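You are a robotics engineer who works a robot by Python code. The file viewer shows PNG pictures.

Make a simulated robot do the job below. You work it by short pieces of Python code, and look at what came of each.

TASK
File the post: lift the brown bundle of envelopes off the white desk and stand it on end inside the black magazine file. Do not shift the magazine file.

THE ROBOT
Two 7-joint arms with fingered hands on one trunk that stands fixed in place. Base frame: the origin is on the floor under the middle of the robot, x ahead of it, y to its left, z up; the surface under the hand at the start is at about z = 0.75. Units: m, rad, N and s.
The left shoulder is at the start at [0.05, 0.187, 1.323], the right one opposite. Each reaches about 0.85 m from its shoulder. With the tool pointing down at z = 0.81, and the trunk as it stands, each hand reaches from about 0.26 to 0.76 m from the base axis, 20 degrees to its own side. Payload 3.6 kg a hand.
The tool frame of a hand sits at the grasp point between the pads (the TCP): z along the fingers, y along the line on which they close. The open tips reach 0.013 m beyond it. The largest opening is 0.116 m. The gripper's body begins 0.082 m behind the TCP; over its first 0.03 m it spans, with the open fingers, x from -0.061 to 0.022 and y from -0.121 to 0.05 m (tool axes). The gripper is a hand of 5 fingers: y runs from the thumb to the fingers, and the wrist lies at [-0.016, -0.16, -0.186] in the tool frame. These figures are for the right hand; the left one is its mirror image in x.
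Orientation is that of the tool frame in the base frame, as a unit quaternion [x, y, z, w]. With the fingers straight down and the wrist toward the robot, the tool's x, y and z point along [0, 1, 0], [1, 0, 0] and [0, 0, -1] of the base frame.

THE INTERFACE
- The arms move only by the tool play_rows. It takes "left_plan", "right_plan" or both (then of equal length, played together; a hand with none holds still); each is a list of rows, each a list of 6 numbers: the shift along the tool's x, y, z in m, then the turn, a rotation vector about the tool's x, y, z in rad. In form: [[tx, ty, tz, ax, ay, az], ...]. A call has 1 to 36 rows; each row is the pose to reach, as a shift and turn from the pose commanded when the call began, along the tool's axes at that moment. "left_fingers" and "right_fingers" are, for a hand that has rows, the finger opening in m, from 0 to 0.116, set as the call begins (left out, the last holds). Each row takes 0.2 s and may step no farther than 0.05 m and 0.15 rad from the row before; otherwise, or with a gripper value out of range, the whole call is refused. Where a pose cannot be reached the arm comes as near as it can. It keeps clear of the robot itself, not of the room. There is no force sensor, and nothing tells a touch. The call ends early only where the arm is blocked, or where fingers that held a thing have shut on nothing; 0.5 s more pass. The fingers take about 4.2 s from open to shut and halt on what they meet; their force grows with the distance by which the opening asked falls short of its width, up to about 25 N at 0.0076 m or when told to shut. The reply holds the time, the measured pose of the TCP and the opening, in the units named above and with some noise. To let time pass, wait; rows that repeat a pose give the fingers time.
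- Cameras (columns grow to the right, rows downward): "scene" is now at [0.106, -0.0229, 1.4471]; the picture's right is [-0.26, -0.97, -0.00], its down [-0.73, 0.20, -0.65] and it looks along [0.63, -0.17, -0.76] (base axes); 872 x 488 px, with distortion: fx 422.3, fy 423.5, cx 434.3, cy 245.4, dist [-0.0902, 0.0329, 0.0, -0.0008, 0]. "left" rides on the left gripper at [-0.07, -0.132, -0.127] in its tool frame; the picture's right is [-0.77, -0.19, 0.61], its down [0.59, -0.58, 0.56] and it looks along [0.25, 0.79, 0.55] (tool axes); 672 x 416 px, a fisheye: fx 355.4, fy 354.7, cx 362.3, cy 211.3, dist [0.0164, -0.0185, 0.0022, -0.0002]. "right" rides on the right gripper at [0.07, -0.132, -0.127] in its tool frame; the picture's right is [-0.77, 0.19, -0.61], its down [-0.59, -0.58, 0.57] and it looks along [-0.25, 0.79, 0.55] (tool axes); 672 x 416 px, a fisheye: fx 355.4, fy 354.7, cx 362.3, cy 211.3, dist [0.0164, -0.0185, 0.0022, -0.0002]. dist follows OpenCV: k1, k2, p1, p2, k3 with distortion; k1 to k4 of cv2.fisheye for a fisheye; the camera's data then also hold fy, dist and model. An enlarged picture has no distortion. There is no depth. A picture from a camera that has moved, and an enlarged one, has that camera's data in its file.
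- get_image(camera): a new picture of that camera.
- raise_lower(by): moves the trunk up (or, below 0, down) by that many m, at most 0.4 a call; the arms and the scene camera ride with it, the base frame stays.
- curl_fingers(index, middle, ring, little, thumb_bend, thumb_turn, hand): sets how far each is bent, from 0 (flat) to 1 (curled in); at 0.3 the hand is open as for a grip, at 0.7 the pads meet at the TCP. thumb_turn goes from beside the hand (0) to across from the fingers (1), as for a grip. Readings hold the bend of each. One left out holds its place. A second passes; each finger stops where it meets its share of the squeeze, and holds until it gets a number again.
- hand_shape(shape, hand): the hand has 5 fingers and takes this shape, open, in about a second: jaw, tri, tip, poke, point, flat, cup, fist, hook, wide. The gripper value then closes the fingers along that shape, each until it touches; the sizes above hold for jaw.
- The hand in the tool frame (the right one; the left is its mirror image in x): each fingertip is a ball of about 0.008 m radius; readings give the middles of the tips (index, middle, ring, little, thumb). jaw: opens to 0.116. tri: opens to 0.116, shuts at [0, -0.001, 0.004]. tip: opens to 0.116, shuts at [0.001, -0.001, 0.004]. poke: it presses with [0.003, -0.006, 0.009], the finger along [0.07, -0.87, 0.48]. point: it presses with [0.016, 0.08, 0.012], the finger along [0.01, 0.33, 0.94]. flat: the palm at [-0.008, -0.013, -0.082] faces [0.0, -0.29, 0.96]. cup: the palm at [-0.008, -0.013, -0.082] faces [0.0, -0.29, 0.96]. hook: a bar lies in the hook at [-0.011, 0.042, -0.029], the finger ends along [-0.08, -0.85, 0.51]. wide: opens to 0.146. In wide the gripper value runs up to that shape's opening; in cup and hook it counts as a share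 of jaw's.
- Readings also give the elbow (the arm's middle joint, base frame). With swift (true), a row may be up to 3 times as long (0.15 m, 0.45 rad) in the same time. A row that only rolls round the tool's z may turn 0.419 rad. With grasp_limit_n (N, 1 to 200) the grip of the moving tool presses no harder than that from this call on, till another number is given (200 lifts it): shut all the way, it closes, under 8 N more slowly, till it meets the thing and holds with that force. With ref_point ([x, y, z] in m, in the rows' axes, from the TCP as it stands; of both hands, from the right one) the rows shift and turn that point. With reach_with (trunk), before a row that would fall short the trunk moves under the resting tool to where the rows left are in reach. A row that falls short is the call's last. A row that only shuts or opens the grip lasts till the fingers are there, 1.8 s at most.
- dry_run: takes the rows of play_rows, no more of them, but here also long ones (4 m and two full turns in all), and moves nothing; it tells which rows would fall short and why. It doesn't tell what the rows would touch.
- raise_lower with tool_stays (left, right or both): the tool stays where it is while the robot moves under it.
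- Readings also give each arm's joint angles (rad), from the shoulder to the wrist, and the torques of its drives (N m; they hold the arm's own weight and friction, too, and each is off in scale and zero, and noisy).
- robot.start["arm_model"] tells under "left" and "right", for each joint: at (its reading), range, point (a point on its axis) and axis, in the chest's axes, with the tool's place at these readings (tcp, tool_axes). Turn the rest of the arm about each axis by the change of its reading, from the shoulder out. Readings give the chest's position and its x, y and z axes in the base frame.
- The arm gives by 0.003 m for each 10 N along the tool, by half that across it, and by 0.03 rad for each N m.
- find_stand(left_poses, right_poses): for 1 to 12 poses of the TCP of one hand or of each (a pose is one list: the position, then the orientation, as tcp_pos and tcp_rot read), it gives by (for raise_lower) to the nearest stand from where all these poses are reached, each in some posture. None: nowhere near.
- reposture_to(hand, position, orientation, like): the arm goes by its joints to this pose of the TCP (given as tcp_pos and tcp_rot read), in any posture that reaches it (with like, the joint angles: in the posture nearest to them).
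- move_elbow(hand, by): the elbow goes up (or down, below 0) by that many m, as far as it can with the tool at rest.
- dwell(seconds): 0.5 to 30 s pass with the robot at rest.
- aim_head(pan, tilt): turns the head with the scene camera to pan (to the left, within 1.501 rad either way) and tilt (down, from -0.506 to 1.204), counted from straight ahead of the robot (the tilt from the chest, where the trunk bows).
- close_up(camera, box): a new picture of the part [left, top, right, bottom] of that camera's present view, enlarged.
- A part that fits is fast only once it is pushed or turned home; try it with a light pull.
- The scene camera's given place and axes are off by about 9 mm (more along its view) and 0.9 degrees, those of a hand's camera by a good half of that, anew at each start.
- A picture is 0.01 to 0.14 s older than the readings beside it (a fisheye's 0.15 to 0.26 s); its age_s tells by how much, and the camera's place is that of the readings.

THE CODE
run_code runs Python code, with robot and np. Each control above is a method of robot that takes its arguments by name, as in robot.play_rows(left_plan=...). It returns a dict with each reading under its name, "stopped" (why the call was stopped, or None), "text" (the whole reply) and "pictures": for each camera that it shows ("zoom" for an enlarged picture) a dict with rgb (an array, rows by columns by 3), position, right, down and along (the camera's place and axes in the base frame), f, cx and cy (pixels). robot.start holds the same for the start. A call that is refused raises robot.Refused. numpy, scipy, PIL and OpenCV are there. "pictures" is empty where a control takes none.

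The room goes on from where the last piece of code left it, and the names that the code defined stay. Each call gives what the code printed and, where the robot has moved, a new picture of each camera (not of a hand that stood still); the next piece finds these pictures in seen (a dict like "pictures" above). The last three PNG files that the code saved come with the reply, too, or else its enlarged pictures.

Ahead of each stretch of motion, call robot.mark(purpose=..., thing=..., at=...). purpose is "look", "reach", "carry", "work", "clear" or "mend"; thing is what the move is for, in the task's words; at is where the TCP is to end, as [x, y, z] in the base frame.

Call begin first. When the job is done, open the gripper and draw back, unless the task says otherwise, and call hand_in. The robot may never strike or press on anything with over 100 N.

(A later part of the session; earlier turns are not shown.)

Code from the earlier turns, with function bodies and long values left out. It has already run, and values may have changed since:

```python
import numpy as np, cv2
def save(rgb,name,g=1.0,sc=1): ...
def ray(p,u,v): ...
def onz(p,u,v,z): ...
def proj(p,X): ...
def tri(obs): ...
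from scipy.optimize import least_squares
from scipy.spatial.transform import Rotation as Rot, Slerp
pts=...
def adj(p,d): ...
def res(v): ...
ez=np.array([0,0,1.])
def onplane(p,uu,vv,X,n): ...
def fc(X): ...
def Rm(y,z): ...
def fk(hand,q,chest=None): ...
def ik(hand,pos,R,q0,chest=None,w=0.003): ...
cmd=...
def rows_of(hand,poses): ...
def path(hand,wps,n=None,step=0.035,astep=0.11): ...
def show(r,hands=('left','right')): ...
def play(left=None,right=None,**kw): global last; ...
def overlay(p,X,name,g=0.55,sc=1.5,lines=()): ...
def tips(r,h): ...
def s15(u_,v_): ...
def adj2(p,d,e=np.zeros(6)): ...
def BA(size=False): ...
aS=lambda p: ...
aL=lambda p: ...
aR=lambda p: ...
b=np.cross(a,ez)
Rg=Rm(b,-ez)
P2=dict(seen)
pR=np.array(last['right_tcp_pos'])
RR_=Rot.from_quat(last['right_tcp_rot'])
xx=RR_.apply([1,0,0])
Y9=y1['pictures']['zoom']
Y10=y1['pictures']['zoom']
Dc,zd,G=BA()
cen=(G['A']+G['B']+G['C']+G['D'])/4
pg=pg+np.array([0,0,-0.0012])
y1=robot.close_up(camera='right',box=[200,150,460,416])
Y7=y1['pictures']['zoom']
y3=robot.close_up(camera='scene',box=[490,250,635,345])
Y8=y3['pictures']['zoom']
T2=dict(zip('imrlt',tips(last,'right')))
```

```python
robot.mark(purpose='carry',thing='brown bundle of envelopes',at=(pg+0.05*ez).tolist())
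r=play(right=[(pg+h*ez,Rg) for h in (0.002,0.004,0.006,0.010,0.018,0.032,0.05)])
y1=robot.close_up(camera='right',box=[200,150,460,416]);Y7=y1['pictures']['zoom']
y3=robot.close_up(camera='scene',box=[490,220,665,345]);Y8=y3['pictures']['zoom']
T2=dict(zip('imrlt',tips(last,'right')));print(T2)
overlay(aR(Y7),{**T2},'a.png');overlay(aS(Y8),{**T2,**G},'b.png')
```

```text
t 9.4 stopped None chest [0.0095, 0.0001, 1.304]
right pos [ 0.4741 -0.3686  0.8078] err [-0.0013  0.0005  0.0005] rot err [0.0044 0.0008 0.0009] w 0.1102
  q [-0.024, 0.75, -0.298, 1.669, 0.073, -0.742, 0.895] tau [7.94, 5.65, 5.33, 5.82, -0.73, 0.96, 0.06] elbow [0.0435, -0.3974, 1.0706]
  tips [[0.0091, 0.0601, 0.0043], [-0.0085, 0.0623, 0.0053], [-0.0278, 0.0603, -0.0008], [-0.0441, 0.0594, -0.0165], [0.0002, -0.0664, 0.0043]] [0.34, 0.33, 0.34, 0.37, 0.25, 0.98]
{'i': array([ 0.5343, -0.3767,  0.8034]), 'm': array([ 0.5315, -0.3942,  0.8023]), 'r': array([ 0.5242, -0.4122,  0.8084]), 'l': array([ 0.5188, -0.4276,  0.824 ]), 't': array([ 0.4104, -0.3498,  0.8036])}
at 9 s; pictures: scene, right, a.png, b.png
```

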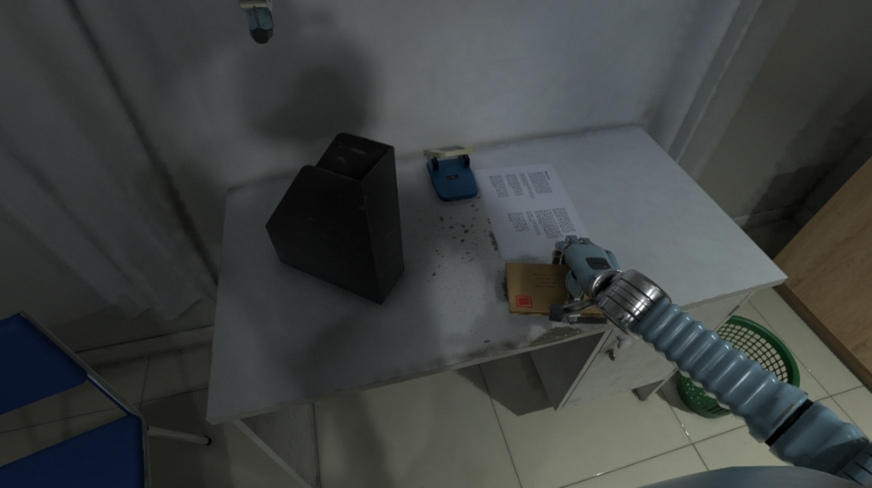

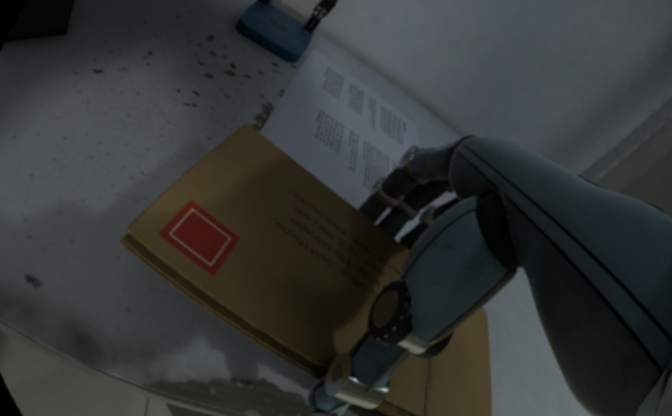

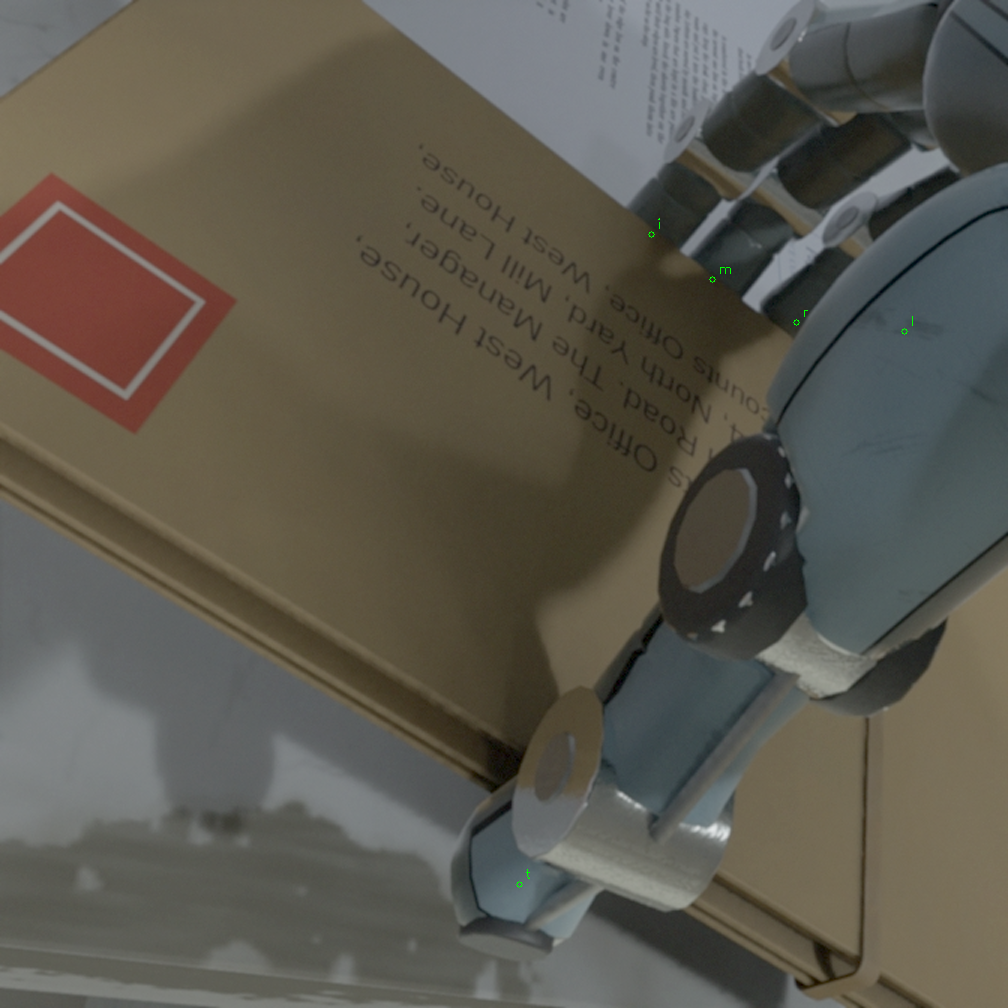

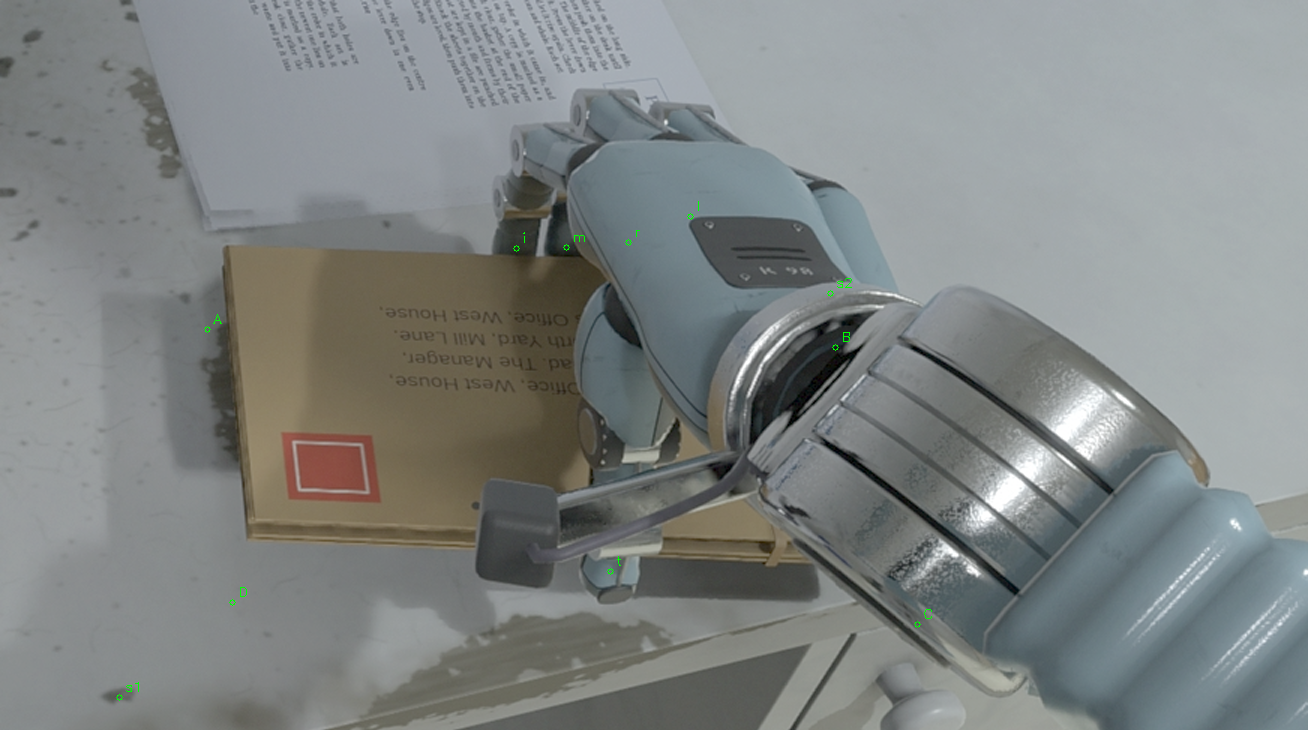

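```python
yaw=np.radians(-60);n=np.array([np.cos(yaw),np.sin(yaw),0]);uu=np.cross(ez,n)
cH=np.array([0.435,-0.11,1.17]);RRh=Rm(uu,-n);RLh=Rm(n,-ez)
top=cH+0.107*ez-0.007*n-0.002*uu
pLpre=top+0.018*uu+0.045*ez
sl=Slerp([0,1],Rot.concatenate([Rg,RRh]))
plR=path('right',[(np.array([0.46,-0.33,0.95]),sl(0.22)),(cH,RRh)],n=20)
plL=path('left',[(pLpre,RLh)],n=20)
d=robot.dry_run(left_plan=rows_of('left',plL),right_plan=rows_of('right',plR));print(d['text'])
u=G['F3']-G['F1'];u[2]=0;u/=np.linalg.norm(u);v=np.cross(u,ez)
def dfile(X):
    q=np.array([fc(x) for x in X]);return np.linalg.norm(np.maximum(0,np.maximum(-q,q-[.25,.094,.315])),axis=1).min()
Bp=np.array([[x,y,0.013] for x in np.linspace(-.115,.107,8) for y in (-.057,0,.085)])
print([round(dfile(p+R.apply(Bp)),3) for p,R in plR],[round((p+R.apply(Bp))[:,2].min(),3) for p,R in plR])
q=np.array(last['right_joint angles'])
for p,R in plR[1::3]:
    q,e=ik('right',p,R,q);print(q,round(e,4))
```

```text
every row is in reach
left fingertips at the last pose, as now bent (base frame): [[0.469, -0.158, 1.317], [0.486, -0.148, 1.317], [0.501, -0.139, 1.322], [0.515, -0.131, 1.342], [0.411, -0.038, 1.318]]
right fingertips at the last pose, as now bent (base frame): [[0.484, -0.076, 1.181], [0.485, -0.074, 1.163], [0.486, -0.08, 1.144], [0.494, -0.094, 1.128], [0.375, -0.139, 1.172]]
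[np.float64(0.2), np.float64(0.195), np.float64(0.188), np.float64(0.181), np.float64(0.173), np.float64(0.164), np.float64(0.155), np.float64(0.147), np.float64(0.139), np.float64(0.136), np.float64(0.139), np.float64(0.146), np.float64(0.147), np.float64(0.141), np.float64(0.131), np.float64(0.116), np.float64(0.101), np.float64(0.085), np.float64(0.073), np.float64(0.066)] [np.float64(0.807), np.float64(0.822), np.float64(0.839), np.float64(0.857), np.float64(0.875), np.float64(0.891), np.float64(0.903), np.float64(0.916), np.float64(0.929), np.float64(0.944), np.float64(0.958), np.float64(0.973), np.float64(0.987), np.float64(1.0), np.float64(1.013), np.float64(1.024), np.float64(1.034), np.float64(1.043), np.float64(1.05), np.float64(1.055)]
[-0.036   0.8703 -0.2797  1.7805  0.2787 -0.7684  0.8751] 0.0
[-0.0612  1.093  -0.1956  1.9359  0.7107 -0.7631  0.8285] 0.0
[-0.0812  1.1628 -0.0229  1.9453  1.2854 -0.7838  0.5641] 0.0001
[-0.017   1.0842  0.1065  1.8914  1.703  -0.9576  0.3954] 0.0
[ 0.0839  0.9755  0.1122  1.8493  1.9392 -1.0596  0.3884] 0.0
[ 0.163   0.837   0.0619  1.827   2.0672 -1.0802  0.4046] 0.0
[ 0.2077  0.7102  0.0067  1.804   2.1292 -1.0731  0.3954] 0.0
at 9 s; pictures: scene
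```

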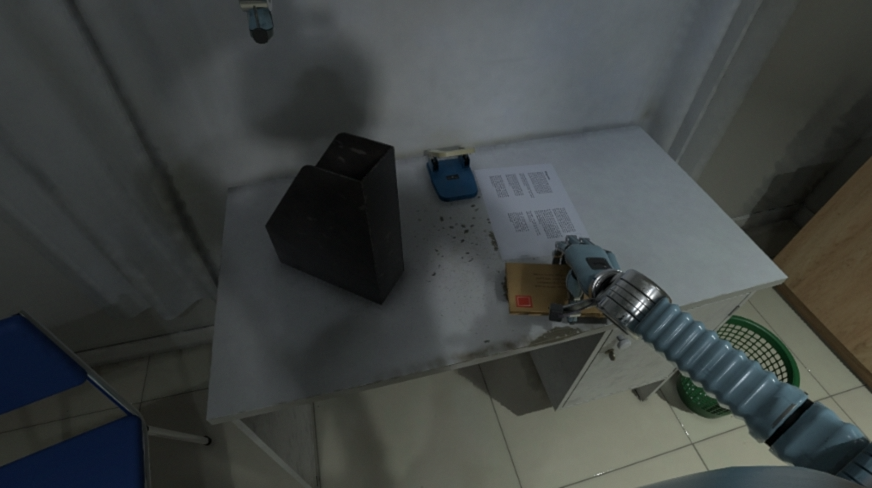

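```python
robot.mark(purpose='carry',thing='brown bundle of envelopes',at=cH.tolist())
r=play(left=plL,right=plR,left_fingers=0.06)
y1=robot.close_up(camera='scene',box=[330,0,560,200]);Y11=y1['pictures']['zoom']
y2=robot.close_up(camera='left',box=[290,180,600,416]);Y12=y2['pictures']['zoom']
def box(p,R,lo,hi):
    C=np.array([[x,y,z] for x in (lo[0],hi[0]) for y in (lo[1],hi[1]) for z in (lo[2],hi[2])]);W=p+R.apply(C)
    return [(W[i],W[j]) for i in range(8) for j in range(i) if bin(i^j).count('1')==1]
def pose(r,h): return np.array(r[h+'_tcp_pos']),Rot.from_quat(r[h+'_tcp_rot'])
Lb=box(*pose(last,'right'),(-.114,-.057,.001),(.106,.053,.013))
TT={**dict(zip('imrlt',tips(last,'right'))),**dict(zip('IMRLT',tips(last,'left')))}
overlay(aS(Y11),TT,'a.png',lines=Lb);overlay(aL(Y12),TT,'b.png',lines=Lb)
```

```text
t 13.9 stopped None chest [0.0093, -0.0011, 1.3045]
left pos [ 0.4454 -0.0964  1.3208] err [ 0.     -0.0005 -0.0012] rot err [ 0.0014  0.0024 -0.0016] w 0.0608
  q [1.508, 0.716, -0.654, 1.876, 1.449, -1.37, 0.426] tau [13.49, 2.59, 6.77, 0.14, -0.42, 1.22, 0.13] elbow [0.3408, 0.2937, 1.3509]
  tips [[-0.0087, 0.0367, 0.0046], [0.0101, 0.0383, 0.0037], [0.027, 0.0397, -0.0002], [0.0441, 0.0407, -0.0155], [0.0003, -0.0392, 0.0051]] [0.5, 0.5, 0.49, 0.49, 0.49, 1.0]
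right pos [ 0.4341 -0.1087  1.1703] err [-0.0009  0.0013  0.0003] rot err [0.0002 0.0032 0.0035] w 0.1107
  q [0.213, 0.836, -0.105, 1.813, 2.269, -0.962, 0.312] tau [9.6, 5.05, 6.19, 4.72, 1.48, 0.68, -0.08] elbow [0.1111, -0.4192, 1.1011]
  tips [[0.0081, 0.0603, 0.0036], [-0.0105, 0.0614, 0.0055], [-0.0278, 0.0603, -0.0008], [-0.0441, 0.0594, -0.0165], [0.0002, -0.0664, 0.0043]] [0.34, 0.33, 0.34, 0.37, 0.25, 0.98]
at 14 s; pictures: scene, right, left, a.png, b.png
```

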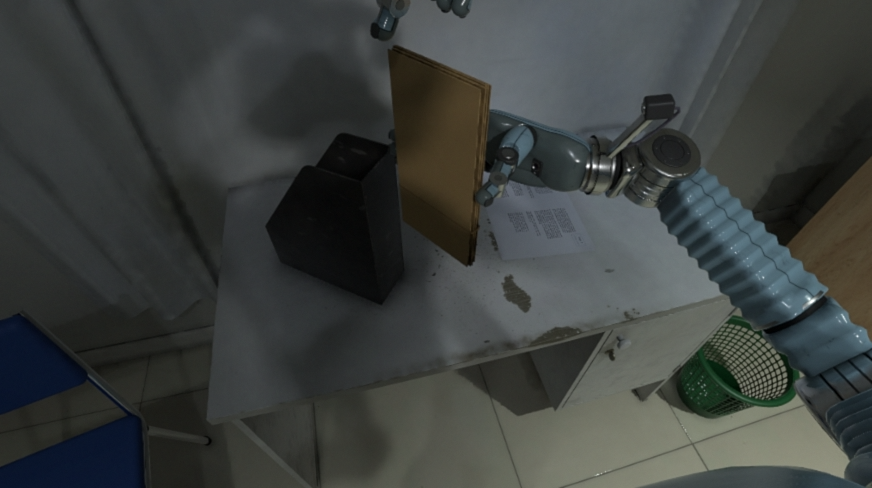

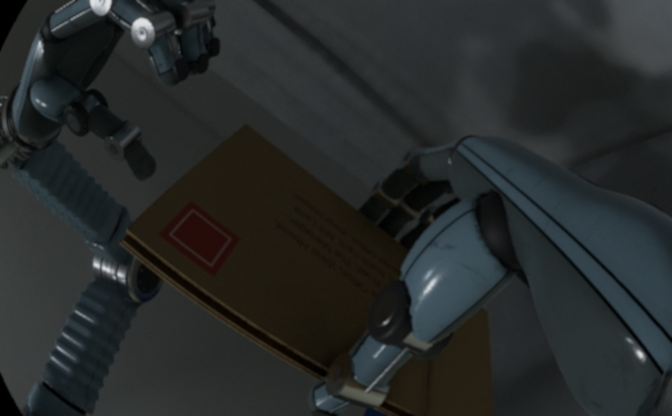

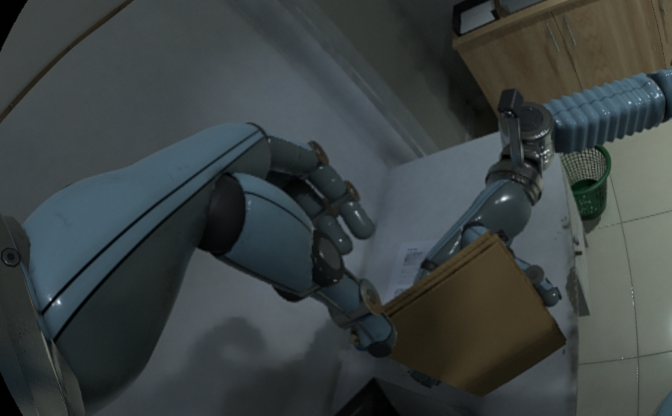

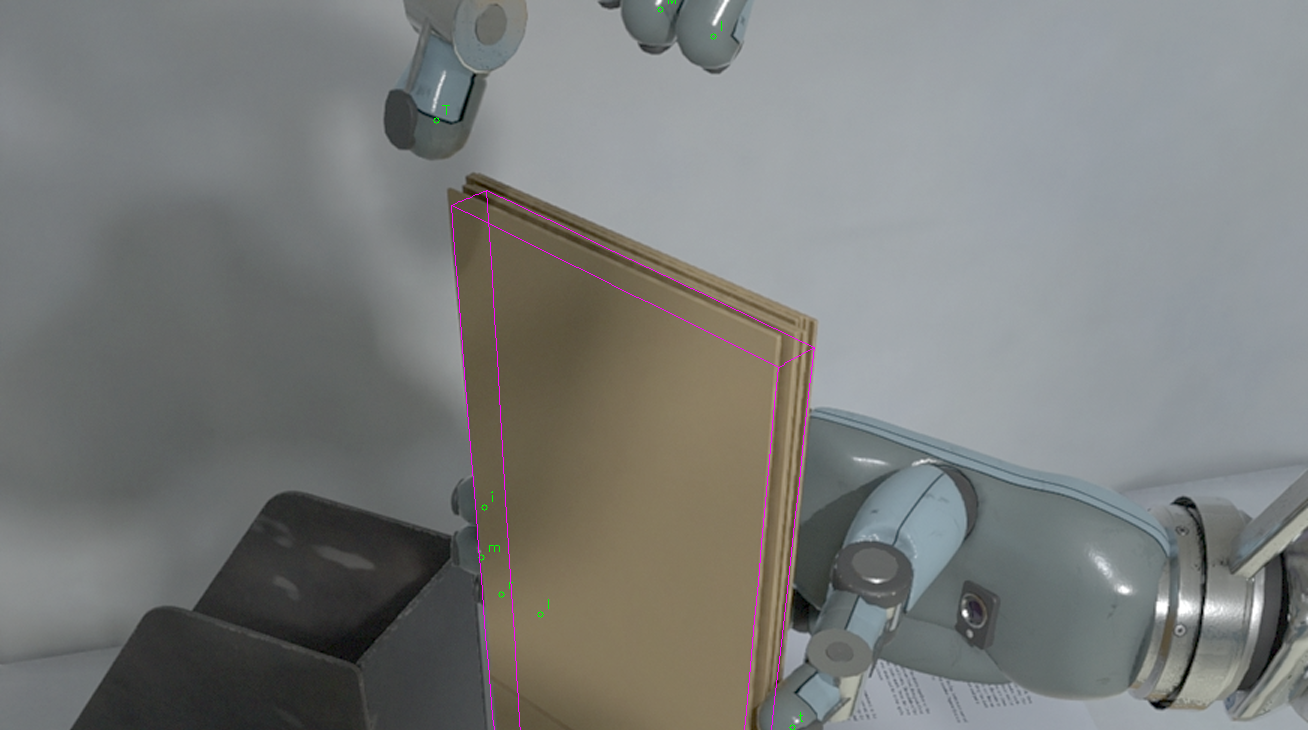

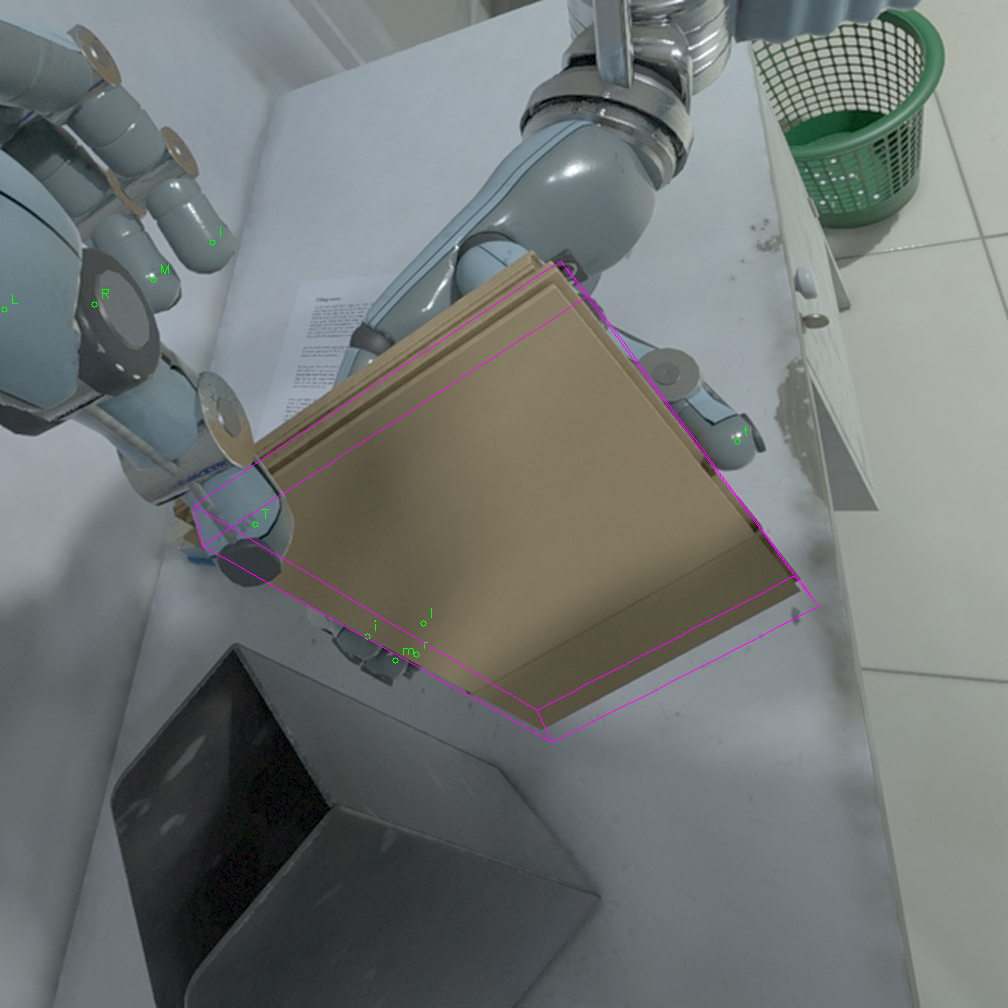

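```python
P3=dict(seen);r3=last
HB=np.array([.11,.055,.006])
def fitb(obs,p0,R0):
    def f(x):
        R=Rot.from_rotvec(x[3:])*R0;r=[]
        for sg,p,u_,v_,s in obs: r+=list((proj(p,p0+x[:3]+R.apply(HB*sg))[0]-[u_,v_])/s)
        return np.r_[r,x[:3]/0.02,x[3:]/0.2]
    s=least_squares(f,np.zeros(6));print('res',s.fun[:-6].round(1))
    return p0+s.x[:3],Rot.from_rotvec(s.x[3:])*R0
obs=[((1,-1,1),aS(Y11),*s15(779,338),3),((1,-1,1),aL(Y12),*s15(551,285),3),((1,1,1),aS(Y11),*s15(448,189),3),
((1,-1,-1),aS(Y11),*s15(817,320),3),((1,-1,-1),aL(Y12),*s15(534,252),3),((1,-1,-1),aR(P3['right']),126,231,2),
((1,1,-1),aS(Y11),*s15(473,173),3),((1,1,-1),aR(P3['right']),247,124,2),((-1,-1,1),aL(Y12),*s15(799,592),2),
((-1,-1,1),aS(P3['scene']),468,265,1.5),((-1,1,1),aL(Y12),*s15(542,729),2),((-1,1,-1),aR(P3['right']),486,310,2)]
pB,RB=fitb(obs,cH,RRh);print(pB,RB.as_matrix())
pr,Rr=pose(last,'right');print('in right',Rr.inv().apply(pB-pr),(Rr.inv()*RB).as_rotvec())
print('file check',proj(aL(Y12),np.array([G['T1'],G['T2'],G['F1'],G['F2']]))*1.5)
```

```text
res [-0.2  0.4  2.5 -0.  -0.8 -0.2 -0.9 -0.1  0.  -0.2  0.7 -2.2  1.4 -0.
 -0.5 -0.4  0.6 -1.  -0.3  0.6 -0.   1.   0.9 -0.9]
[ 0.4324 -0.1054  1.1698] [[ 0.0041  0.8531 -0.5217]
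 [ 0.0151  0.5216  0.8531]
 [ 0.9999 -0.0114 -0.0107]]
in right [-0.0005  0.0002  0.0037] [ 0.0217 -0.0126  0.0087]
file check [[337.4967 812.7227]
 [236.0996 648.1542]
 [603.5579 903.2541]
 [496.5963 770.2544]]
at 14 s; pictures: none, as the robot has not moved
```

```python
Xb,Yb,Zb=RB.as_matrix().T
RLg=Rm(-Zb,-Xb);pLg=pB+(0.11-0.023)*Xb+0.018*Yb
robot.mark(purpose='reach',thing='brown bundle of envelopes',at=pLg.tolist())
r=play(left=path('left',[(pLg,RLg)],n=5),left_fingers=0.036)
r=play(left=[(pLg,RLg)]*4,left_fingers=0.0,grasp_limit_n=22)
y1=robot.close_up(camera='scene',box=[330,0,560,200]);Y11=y1['pictures']['zoom']
y2=robot.close_up(camera='right',box=[80,30,330,260]);Y13=y2['pictures']['zoom']
TT={**dict(zip('imrlt',tips(last,'right'))),**dict(zip('IMRLT',tips(last,'left')))}
Lb=box(pB,RB,-HB,HB)
overlay(aS(Y11),TT,'a.png',lines=Lb);overlay(aR(Y13),TT,'b.png',lines=Lb);show(last,['right'])
```

```text
t 15.4 stopped None chest [0.0093, -0.001, 1.3045]
left pos [ 0.447  -0.0946  1.2562] err [-0.0011  0.0001 -0.0004] rot err [-0.0025 -0.0008 -0.0021] w 0.0365
  q [1.36, 0.726, -0.71, 1.993, 1.311, -1.285, 0.471] tau [13.41, 3.21, 6.78, 1.19, -0.54, 1.05, 0.13] elbow [0.337, 0.3071, 1.3039]
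  tips [[-0.0081, 0.025, 0.0055], [0.01, 0.0241, 0.0048], [0.0267, 0.0274, 0.0003], [0.0445, 0.0306, -0.0159], [-0.0012, -0.027, 0.0039]] [0.58, 0.58, 0.57, 0.57, 0.57, 1.0]
t 17.4 stopped None chest [0.0093, -0.0011, 1.3045]
left pos [ 0.4473 -0.0949  1.2557] err [-0.0008 -0.0002 -0.0009] rot err [-0.0039 -0.0032 -0.0021] w 0.0079
  q [1.358, 0.726, -0.71, 1.995, 1.309, -1.281, 0.471] tau [13.55, 3.56, 7.22, 1.44, -0.6, 1.01, 0.18] elbow [0.3366, 0.3074, 1.304]
  tips [[-0.0087, 0.01, 0.0041], [0.0091, 0.0091, 0.0043], [0.0265, 0.0102, -0.0007], [0.0433, 0.0083, -0.0163], [-0.0001, -0.0154, 0.0028]] [0.69, 0.68, 0.69, 0.71, 0.66, 1.0]
t 17.4 stopped None chest [0.0093, -0.0011, 1.3045]
right pos [ 0.4338 -0.1085  1.1704] err [-0.0012  0.0015  0.0004] rot err [-0.0024  0.0014  0.0022] w 0.1107
  q [0.213, 0.838, -0.105, 1.815, 2.267, -0.96, 0.314] tau [8.87, 4.7, 6.25, 3.39, 1.16, 0.84, -0.18] elbow [0.1138, -0.4179, 1.102]
  tips [[0.0077, 0.0598, 0.0052], [-0.0097, 0.0609, 0.0059], [-0.0278, 0.0603, -0.0008], [-0.0441, 0.0594, -0.0165], [0.0002, -0.0664, 0.0043]] [0.34, 0.33, 0.35, 0.37, 0.25, 0.98]
at 17 s; pictures: scene, left, a.png, b.png
```

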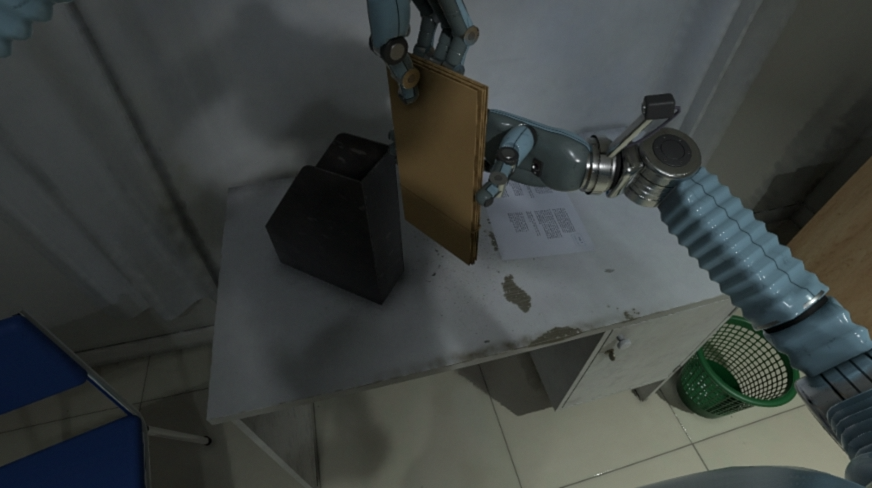

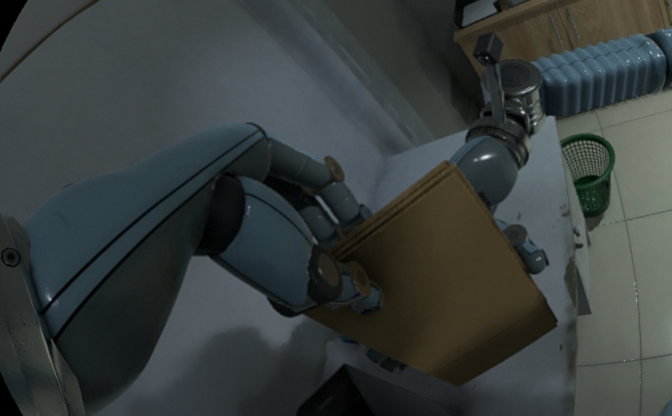

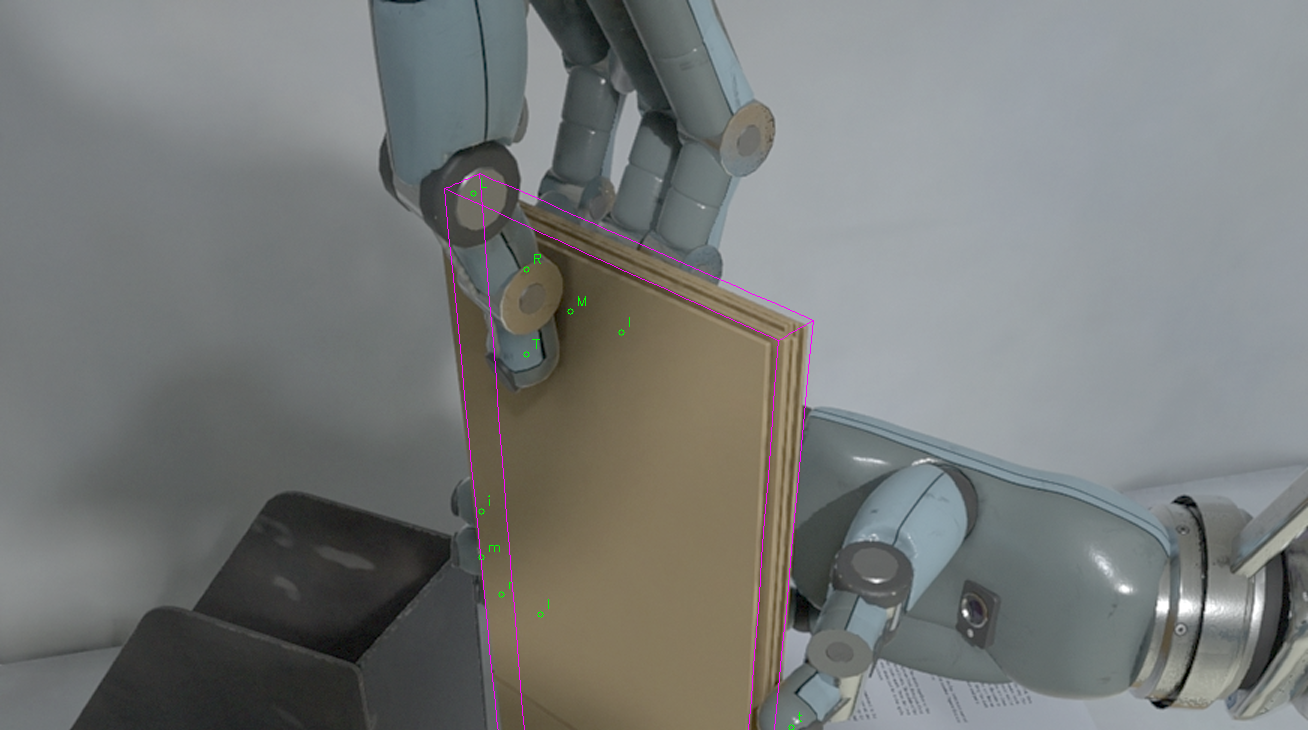

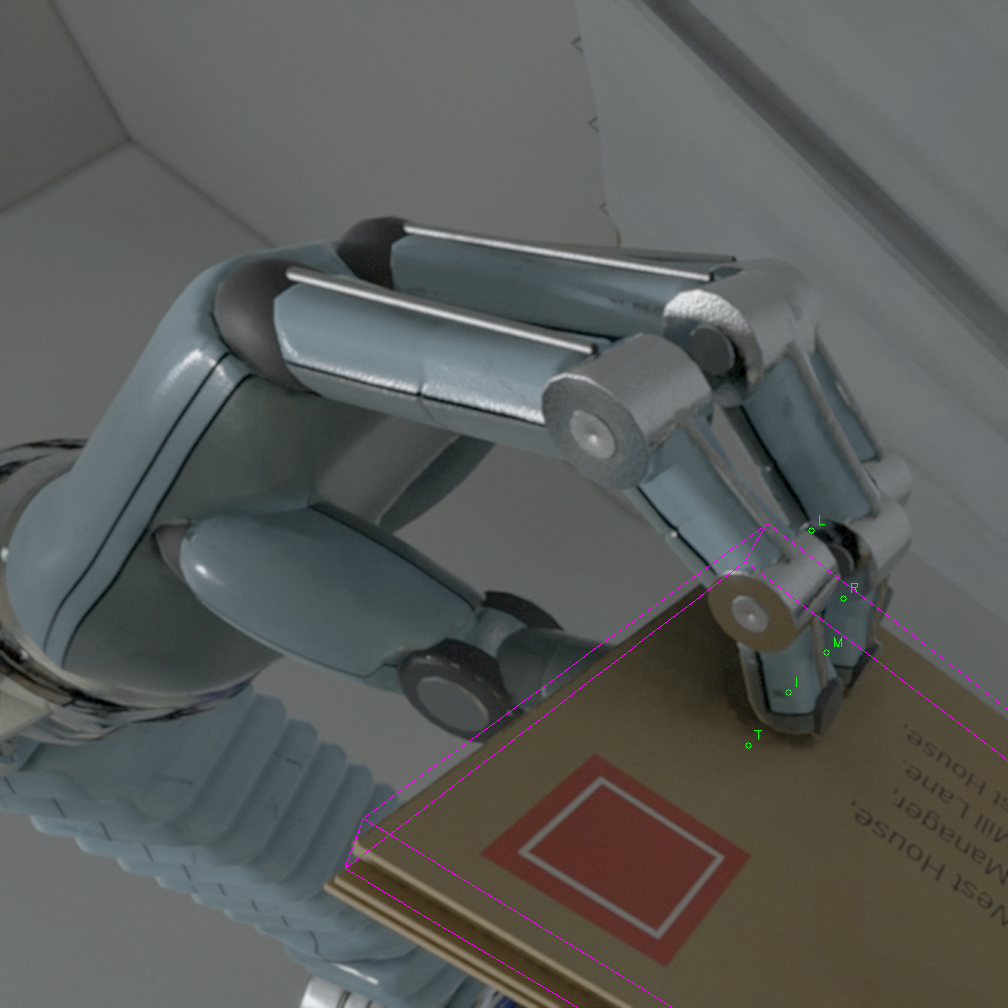

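```python
pRend=cH+0.17*n+np.array([-0.06,-0.03,-0.03])
pl=[cmd['right']]*2+path('right',[(cH+0.04*n,RRh),(pRend,RRh)],n=8)
d=robot.dry_run(right_plan=rows_of('right',pl));print(d['text'])
if d['text'].startswith('every'):
    robot.mark(purpose='clear',thing='brown bundle of envelopes',at=pRend.tolist())
    r=play(right=pl,right_fingers=0.146)
show(last,['left'])
y1=robot.close_up(camera='scene',box=[260,20,620,290]);Y11=y1['pictures']['zoom']
y2=robot.close_up(camera='left',box=[290,140,600,416]);Y12=y2['pictures']['zoom']
y3=robot.close_up(camera='right',box=[60,150,400,416]);Y13=y3['pictures']['zoom']
overlay(aS(Y11),{},'a.png',lines=Lb);overlay(aL(Y12),{},'b.png',lines=Lb);overlay(aR(Y13),{},'c.png',lines=Lb)
```

```text
every row is in reach
right fingertips at the last pose, as now bent (base frame): [[0.508, -0.252, 1.15], [0.509, -0.251, 1.133], [0.511, -0.258, 1.114], [0.519, -0.271, 1.098], [0.4, -0.316, 1.142]]
t 20.7 stopped None chest [0.0098, 0.0004, 1.3039]
right pos [ 0.4588 -0.2851  1.141 ] err [-0.0012  0.0021  0.001 ] rot err [-0.0024  0.0014 -0.0016] w 0.1441
  q [0.325, 0.927, 0.017, 1.152, 2.447, -1.503, 0.035] tau [11.46, 8.18, 5.22, 3.78, 1.83, 0.05, -0.17] elbow [0.1395, -0.4372, 1.1366]
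  tips [[0.0086, 0.0813, -0.0047], [-0.0085, 0.0807, -0.0045], [-0.0276, 0.0803, -0.0094], [-0.0453, 0.0775, -0.0323], [0.0003, -0.0799, -0.0034]] [0.22, 0.23, 0.22, 0.17, 0.38, 0.96]
t 20.7 stopped None chest [0.0098, 0.0004, 1.3039]
left pos [ 0.4472 -0.0945  1.256 ] err [-0.0009  0.0002 -0.0006] rot err [-0.0014 -0.0046 -0.0021] w 0.008
  q [1.37, 0.738, -0.724, 1.993, 1.319, -1.271, 0.475] tau [14.16, 2.73, 7.21, 0.86, -0.53, 1.13, 0.13] elbow [0.3359, 0.3078, 1.3101]
  tips [[-0.0089, 0.0101, 0.0053], [0.0091, 0.0091, 0.0043], [0.0265, 0.0102, -0.0007], [0.0433, 0.0083, -0.0163], [-0.0002, -0.0138, 0.0034]] [0.68, 0.68, 0.69, 0.71, 0.65, 1.0]
at 21 s; pictures: scene, right, a.png, b.png, c.png
```

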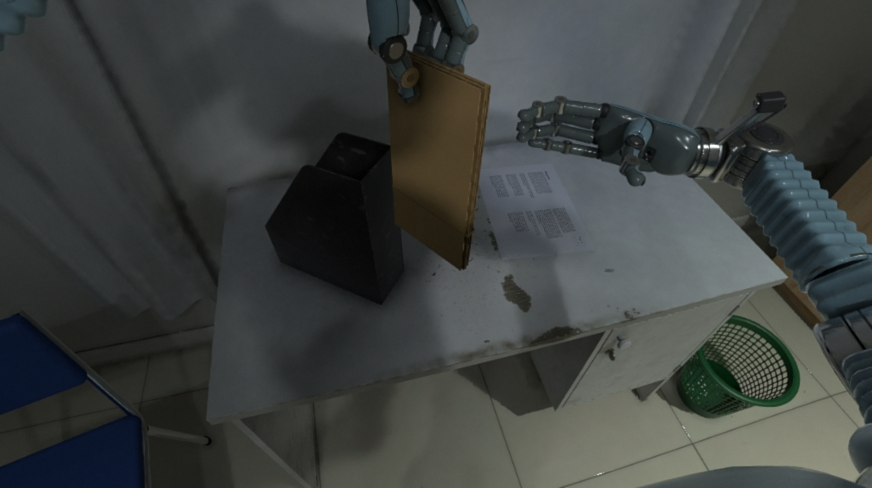

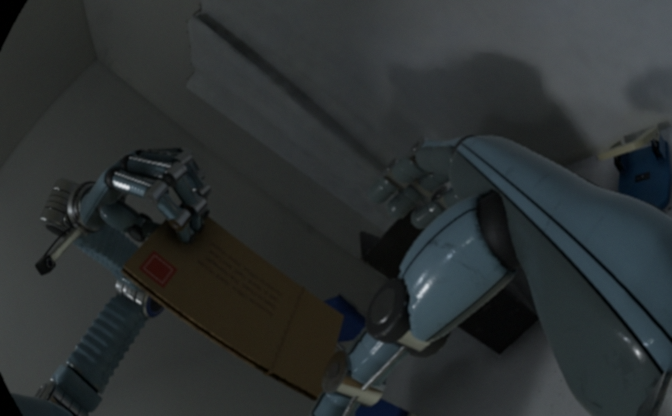

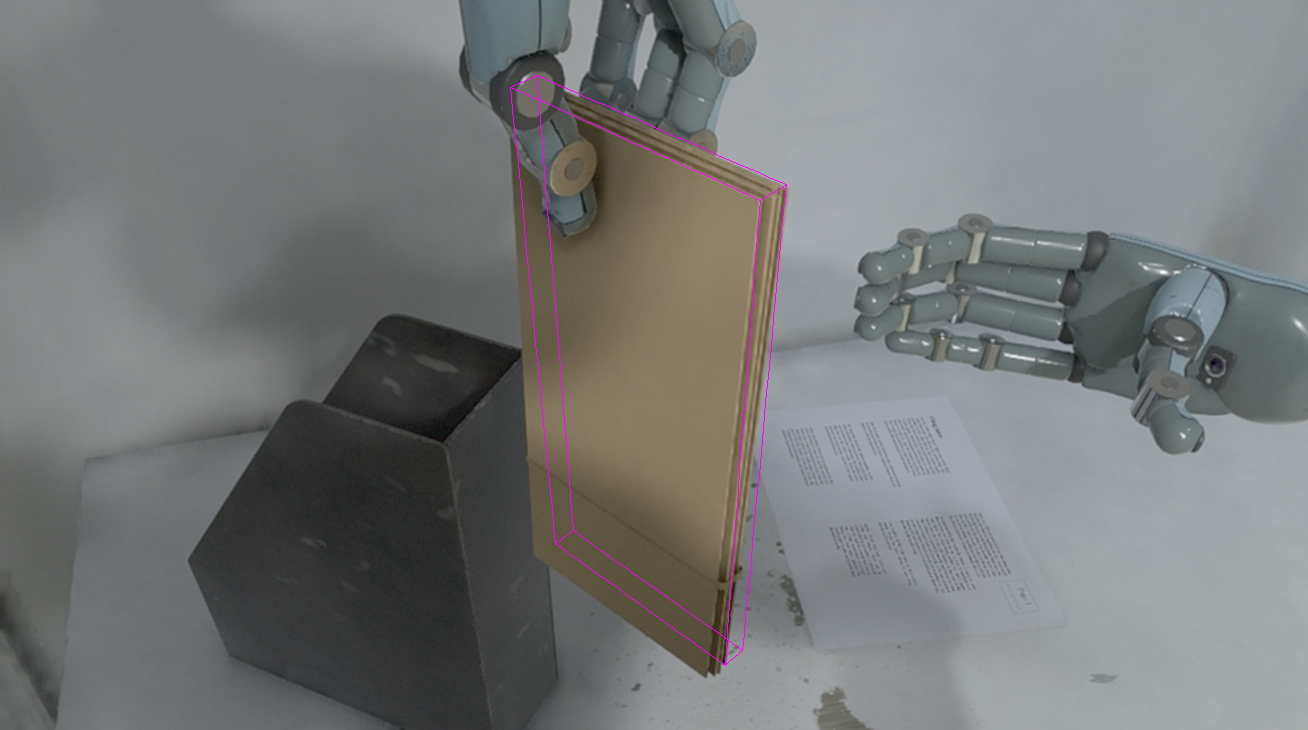

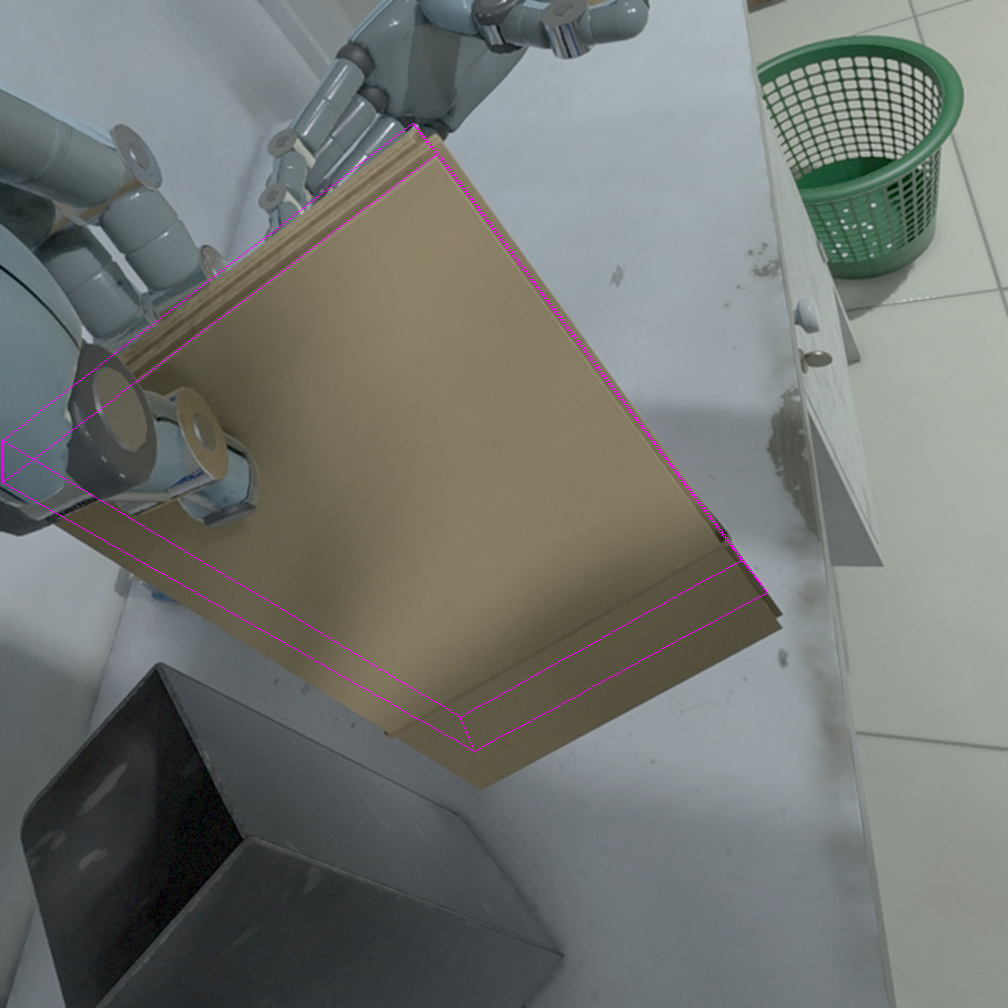

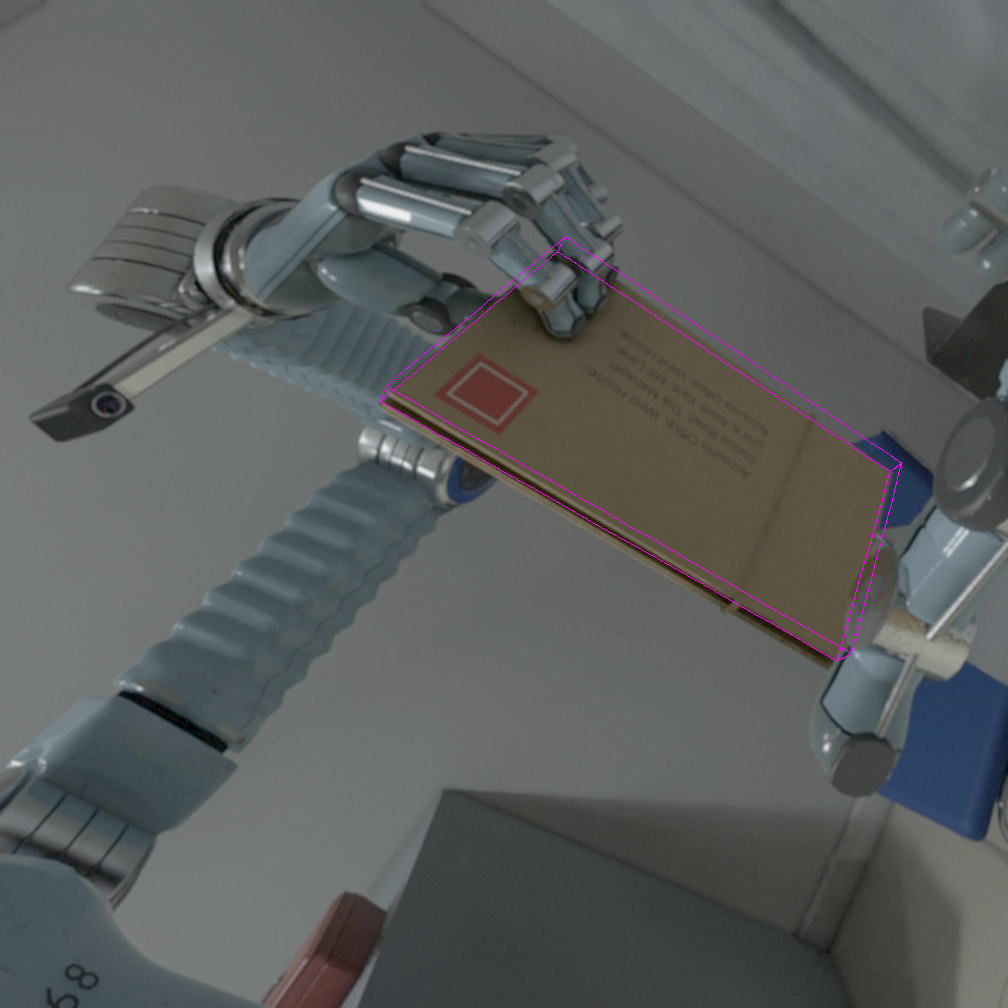

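```python
obs=[((1,-1,1),aS(Y11),*s15(759,202),2),((1,-1,-1),aS(Y11),*s15(786,187),2),((-1,-1,1),aS(Y11),*s15(705,677),1.5),((-1,1,1),aS(Y11),*s15(534,553),1.5),
((1,-1,1),aL(Y12),*s15(434,160),4),((-1,-1,1),aL(Y12),*s15(781,628),2),((-1,1,1),aL(Y12),*s15(481,790),2),
((1,-1,-1),aR(Y13),*s15(388,390),3),((-1,1,-1),aR(Y13),*s15(888,470),3)]
pB,RB=fitb(obs,pB,RB);print(pB,RB.as_matrix())
pl_,Rl=cmd['left'];tBL=Rl.inv().apply(pB-pl_);RBL=Rl.inv()*RB;print('in left',tBL,RBL.as_matrix())
# add the left camera's near view of the file to the fit
pts['T1']+=[('l',Y12,*s15(249,839))];pts['T2']+=[('l',Y12,*s15(160,662))];pts['F1']+=[('l',Y12,*s15(563,956))];pts['F2']+=[('l',Y12,*s15(461,814))]
pts['s1']+=[('l',Y12,*s15(783,658))];pts['s2']+=[('l',Y12,*s15(617,274))]
Dc,zd,G=BA();print(Dc)
for k in ('F1','F2','F3','T1','T2','L1','L2'): print(k,G[k])
u=G['F3']-G['F1'];u[2]=0;u/=np.linalg.norm(u);v=np.cross(u,ez);print(u,[fc(G[k]) for k in ('F2','F3','L1','L2')])
RBf=Rm(u,-v)
def tcp_for(uc,vc,zbot,RBw=None):
    RBw=RBf if RBw is None else RBw
    c=G['F1']+uc*u+vc*v;c[2]=zbot;c=c+RBw.apply([0.11,0,0])
    R=RBw*RBL.inv();return c-R.apply(tBL),R
wa=tcp_for(0.178,0.046,1.085);wf=tcp_for(0.178,0.046,0.748)
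print(wa[0],wf[0])
d=robot.dry_run(left_plan=rows_of('left',[wa,tcp_for(0.178,0.046,.9),tcp_for(0.178,0.046,.8),wf]));print(d['text'])
print(ik('left',*wf,np.array(last['left_joint angles'])),ik('left',*wa,np.array(last['left_joint angles'])))
```

```text
res [ 0.1 -0.1 -0.5  0.4 -0.4 -0.4 -0.4 -0.4  0.6 -0.6  0.6 -0.5  0.3 -0.1
  0.6 -0.8  0.6 -0.6]
[ 0.4307 -0.0996  1.1693] [[ 0.0207  0.8465 -0.532 ]
 [-0.0322  0.5324  0.8459]
 [ 0.9993 -0.0003  0.0383]]
in left [-0.0164 -0.0058  0.0874] [[-0.0106  0.9999 -0.0131]
 [ 0.049  -0.0125 -0.9987]
 [-0.9987 -0.0112 -0.0489]]
cost 31.91553018996127 zd 0.7448960665277232 0.0015863175873735862
[[-0.0044  0.0075 -0.0048  0.003  -0.0054 -0.012 ]
 [ 0.0006  0.0024  0.0019 -0.0024 -0.0022  0.0028]
 [ 0.0002 -0.0035  0.0037  0.007   0.0024 -0.004 ]]
F1 [ 0.5632 -0.0312  0.745 ]
F2 [ 0.6342 -0.0917  0.7448]
F3 [0.7223 0.1613 0.7449]
T1 [ 0.5638 -0.0317  1.0576]
T2 [ 0.6341 -0.0907  1.0574]
L1 [0.7268 0.1621 0.8513]
L2 [0.7925 0.1019 0.856 ]
[0.637  0.7709 0.    ] [array([-0.0015,  0.0932, -0.0002]), array([ 0.2496,  0.    , -0.0001]), array([0.2532, 0.003 , 0.1063]), array([0.2486, 0.0919, 0.111 ])]
[0.7244 0.089  1.2824] [0.7244 0.089  0.9454]
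every row is in reach
left fingertips at the last pose, as now bent (base frame): [[0.726, 0.075, 0.941], [0.737, 0.088, 0.942], [0.75, 0.102, 0.947], [0.758, 0.117, 0.962], [0.713, 0.096, 0.942]]
(array([ 1.0494,  0.4122, -0.6108,  0.5839,  1.4755, -0.7151, -0.8139]), np.float64(0.00045402093984995797)) (array([ 1.5143,  0.6665, -0.6418,  0.8043,  1.4372, -1.1848, -0.3429]), np.float64(0.00022117539499499304))
at 21 s; pictures: scene
```

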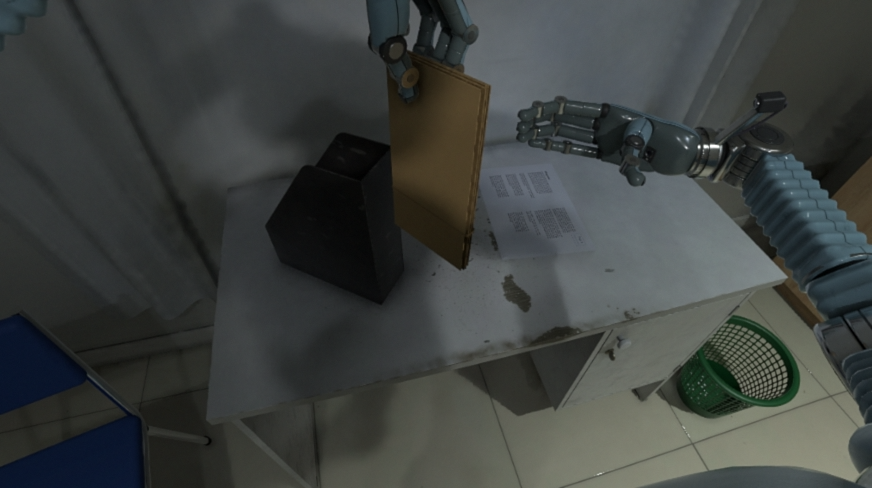

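```python
w1=tcp_for(0.15,0.044,1.10);w2=tcp_for(0.178,0.046,1.02)
p0,R0=cmd['left'];sl=Slerp([0,1],Rot.concatenate([R0,w1[1]]))
m=p0+0.15*(w1[0]-p0);m[2]=w1[0][2]
pl=path('left',[(m,sl(0.2)),w1,w2],n=17)
Cs=np.array([[-.11,y,z] for y in np.linspace(-.055,.055,6) for z in(-.006,.006)])
print([round(dfile(p+R.apply(tBL+RBL.apply(Cs))),3) for p,R in pl])
d=robot.dry_run(left_plan=rows_of('left',pl));print(d['text'])
if d['text'].startswith('every'):
    robot.mark(purpose='carry',thing='brown bundle of envelopes',at=wf[0].tolist())
    r=play(left=pl)
def fileL():
    prof=[(0,0),(0,.312),(.095,.312),(.25,.11),(.25,0),(0,0)];W=lambda q,vv:G['F1']+q[0]*u+vv*v+q[1]*ez
    return [(W(prof[i],vv),W(prof[i+1],vv)) for vv in(0,.093) for i in range(5)]+[(W(q,0),W(q,.093)) for q in [(0,0),(0,.312),(.25,.11),(.25,0)]]
def bl():
    p,R=pose(last,'left');return box(p+R.apply(tBL),R*RBL,-HB,HB)
y1=robot.close_up(camera='scene',box=[190,20,480,240]);Y11=y1['pictures']['zoom']
y2=robot.close_up(camera='left',box=[330,160,660,416]);Y12=y2['pictures']['zoom']
y3=robot.close_up(camera='right',box=[230,130,440,320]);Y13=y3['pictures']['zoom']
LL=bl()+fileL()
overlay(aS(Y11),{},'a.png',lines=LL);overlay(aL(Y12),{},'b.png',lines=LL);overlay(aR(Y13),{},'c.png',lines=LL)
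```

```text
[np.float64(0.085), np.float64(0.077), np.float64(0.068), np.float64(0.055), np.float64(0.043), np.float64(0.04), np.float64(0.04), np.float64(0.04), np.float64(0.04), np.float64(0.04), np.float64(0.04), np.float64(0.04), np.float64(0.039), np.float64(0.023), np.float64(0.0), np.float64(0.0), np.float64(0.0)]
every row is in reach
left fingertips at the last pose, as now bent (base frame): [[0.725, 0.075, 1.213], [0.737, 0.089, 1.214], [0.749, 0.102, 1.219], [0.758, 0.118, 1.234], [0.712, 0.097, 1.214]]
t 24.5 stopped None chest [0.0096, -0.0, 1.3053]
left pos [0.7246 0.0894 1.2173] err [ 0.0002  0.0004 -0.0001] rot err [-0.0015 -0.0039  0.0018] w 0.0078
  q [1.368, 0.688, -0.672, 0.939, 1.424, -1.079, -0.311] tau [18.02, 5.06, 5.41, 4.72, 0.5, 1.32, 0.15] elbow [0.3426, 0.2959, 1.3044]
  tips [[-0.0095, 0.0088, 0.0045], [0.0096, 0.0103, 0.0038], [0.0266, 0.0103, 0.0005], [0.0433, 0.0083, -0.0163], [-0.0012, -0.015, 0.0026]] [0.69, 0.69, 0.69, 0.71, 0.65, 1.0]
at 25 s; pictures: scene, left, a.png, b.png, c.png
```

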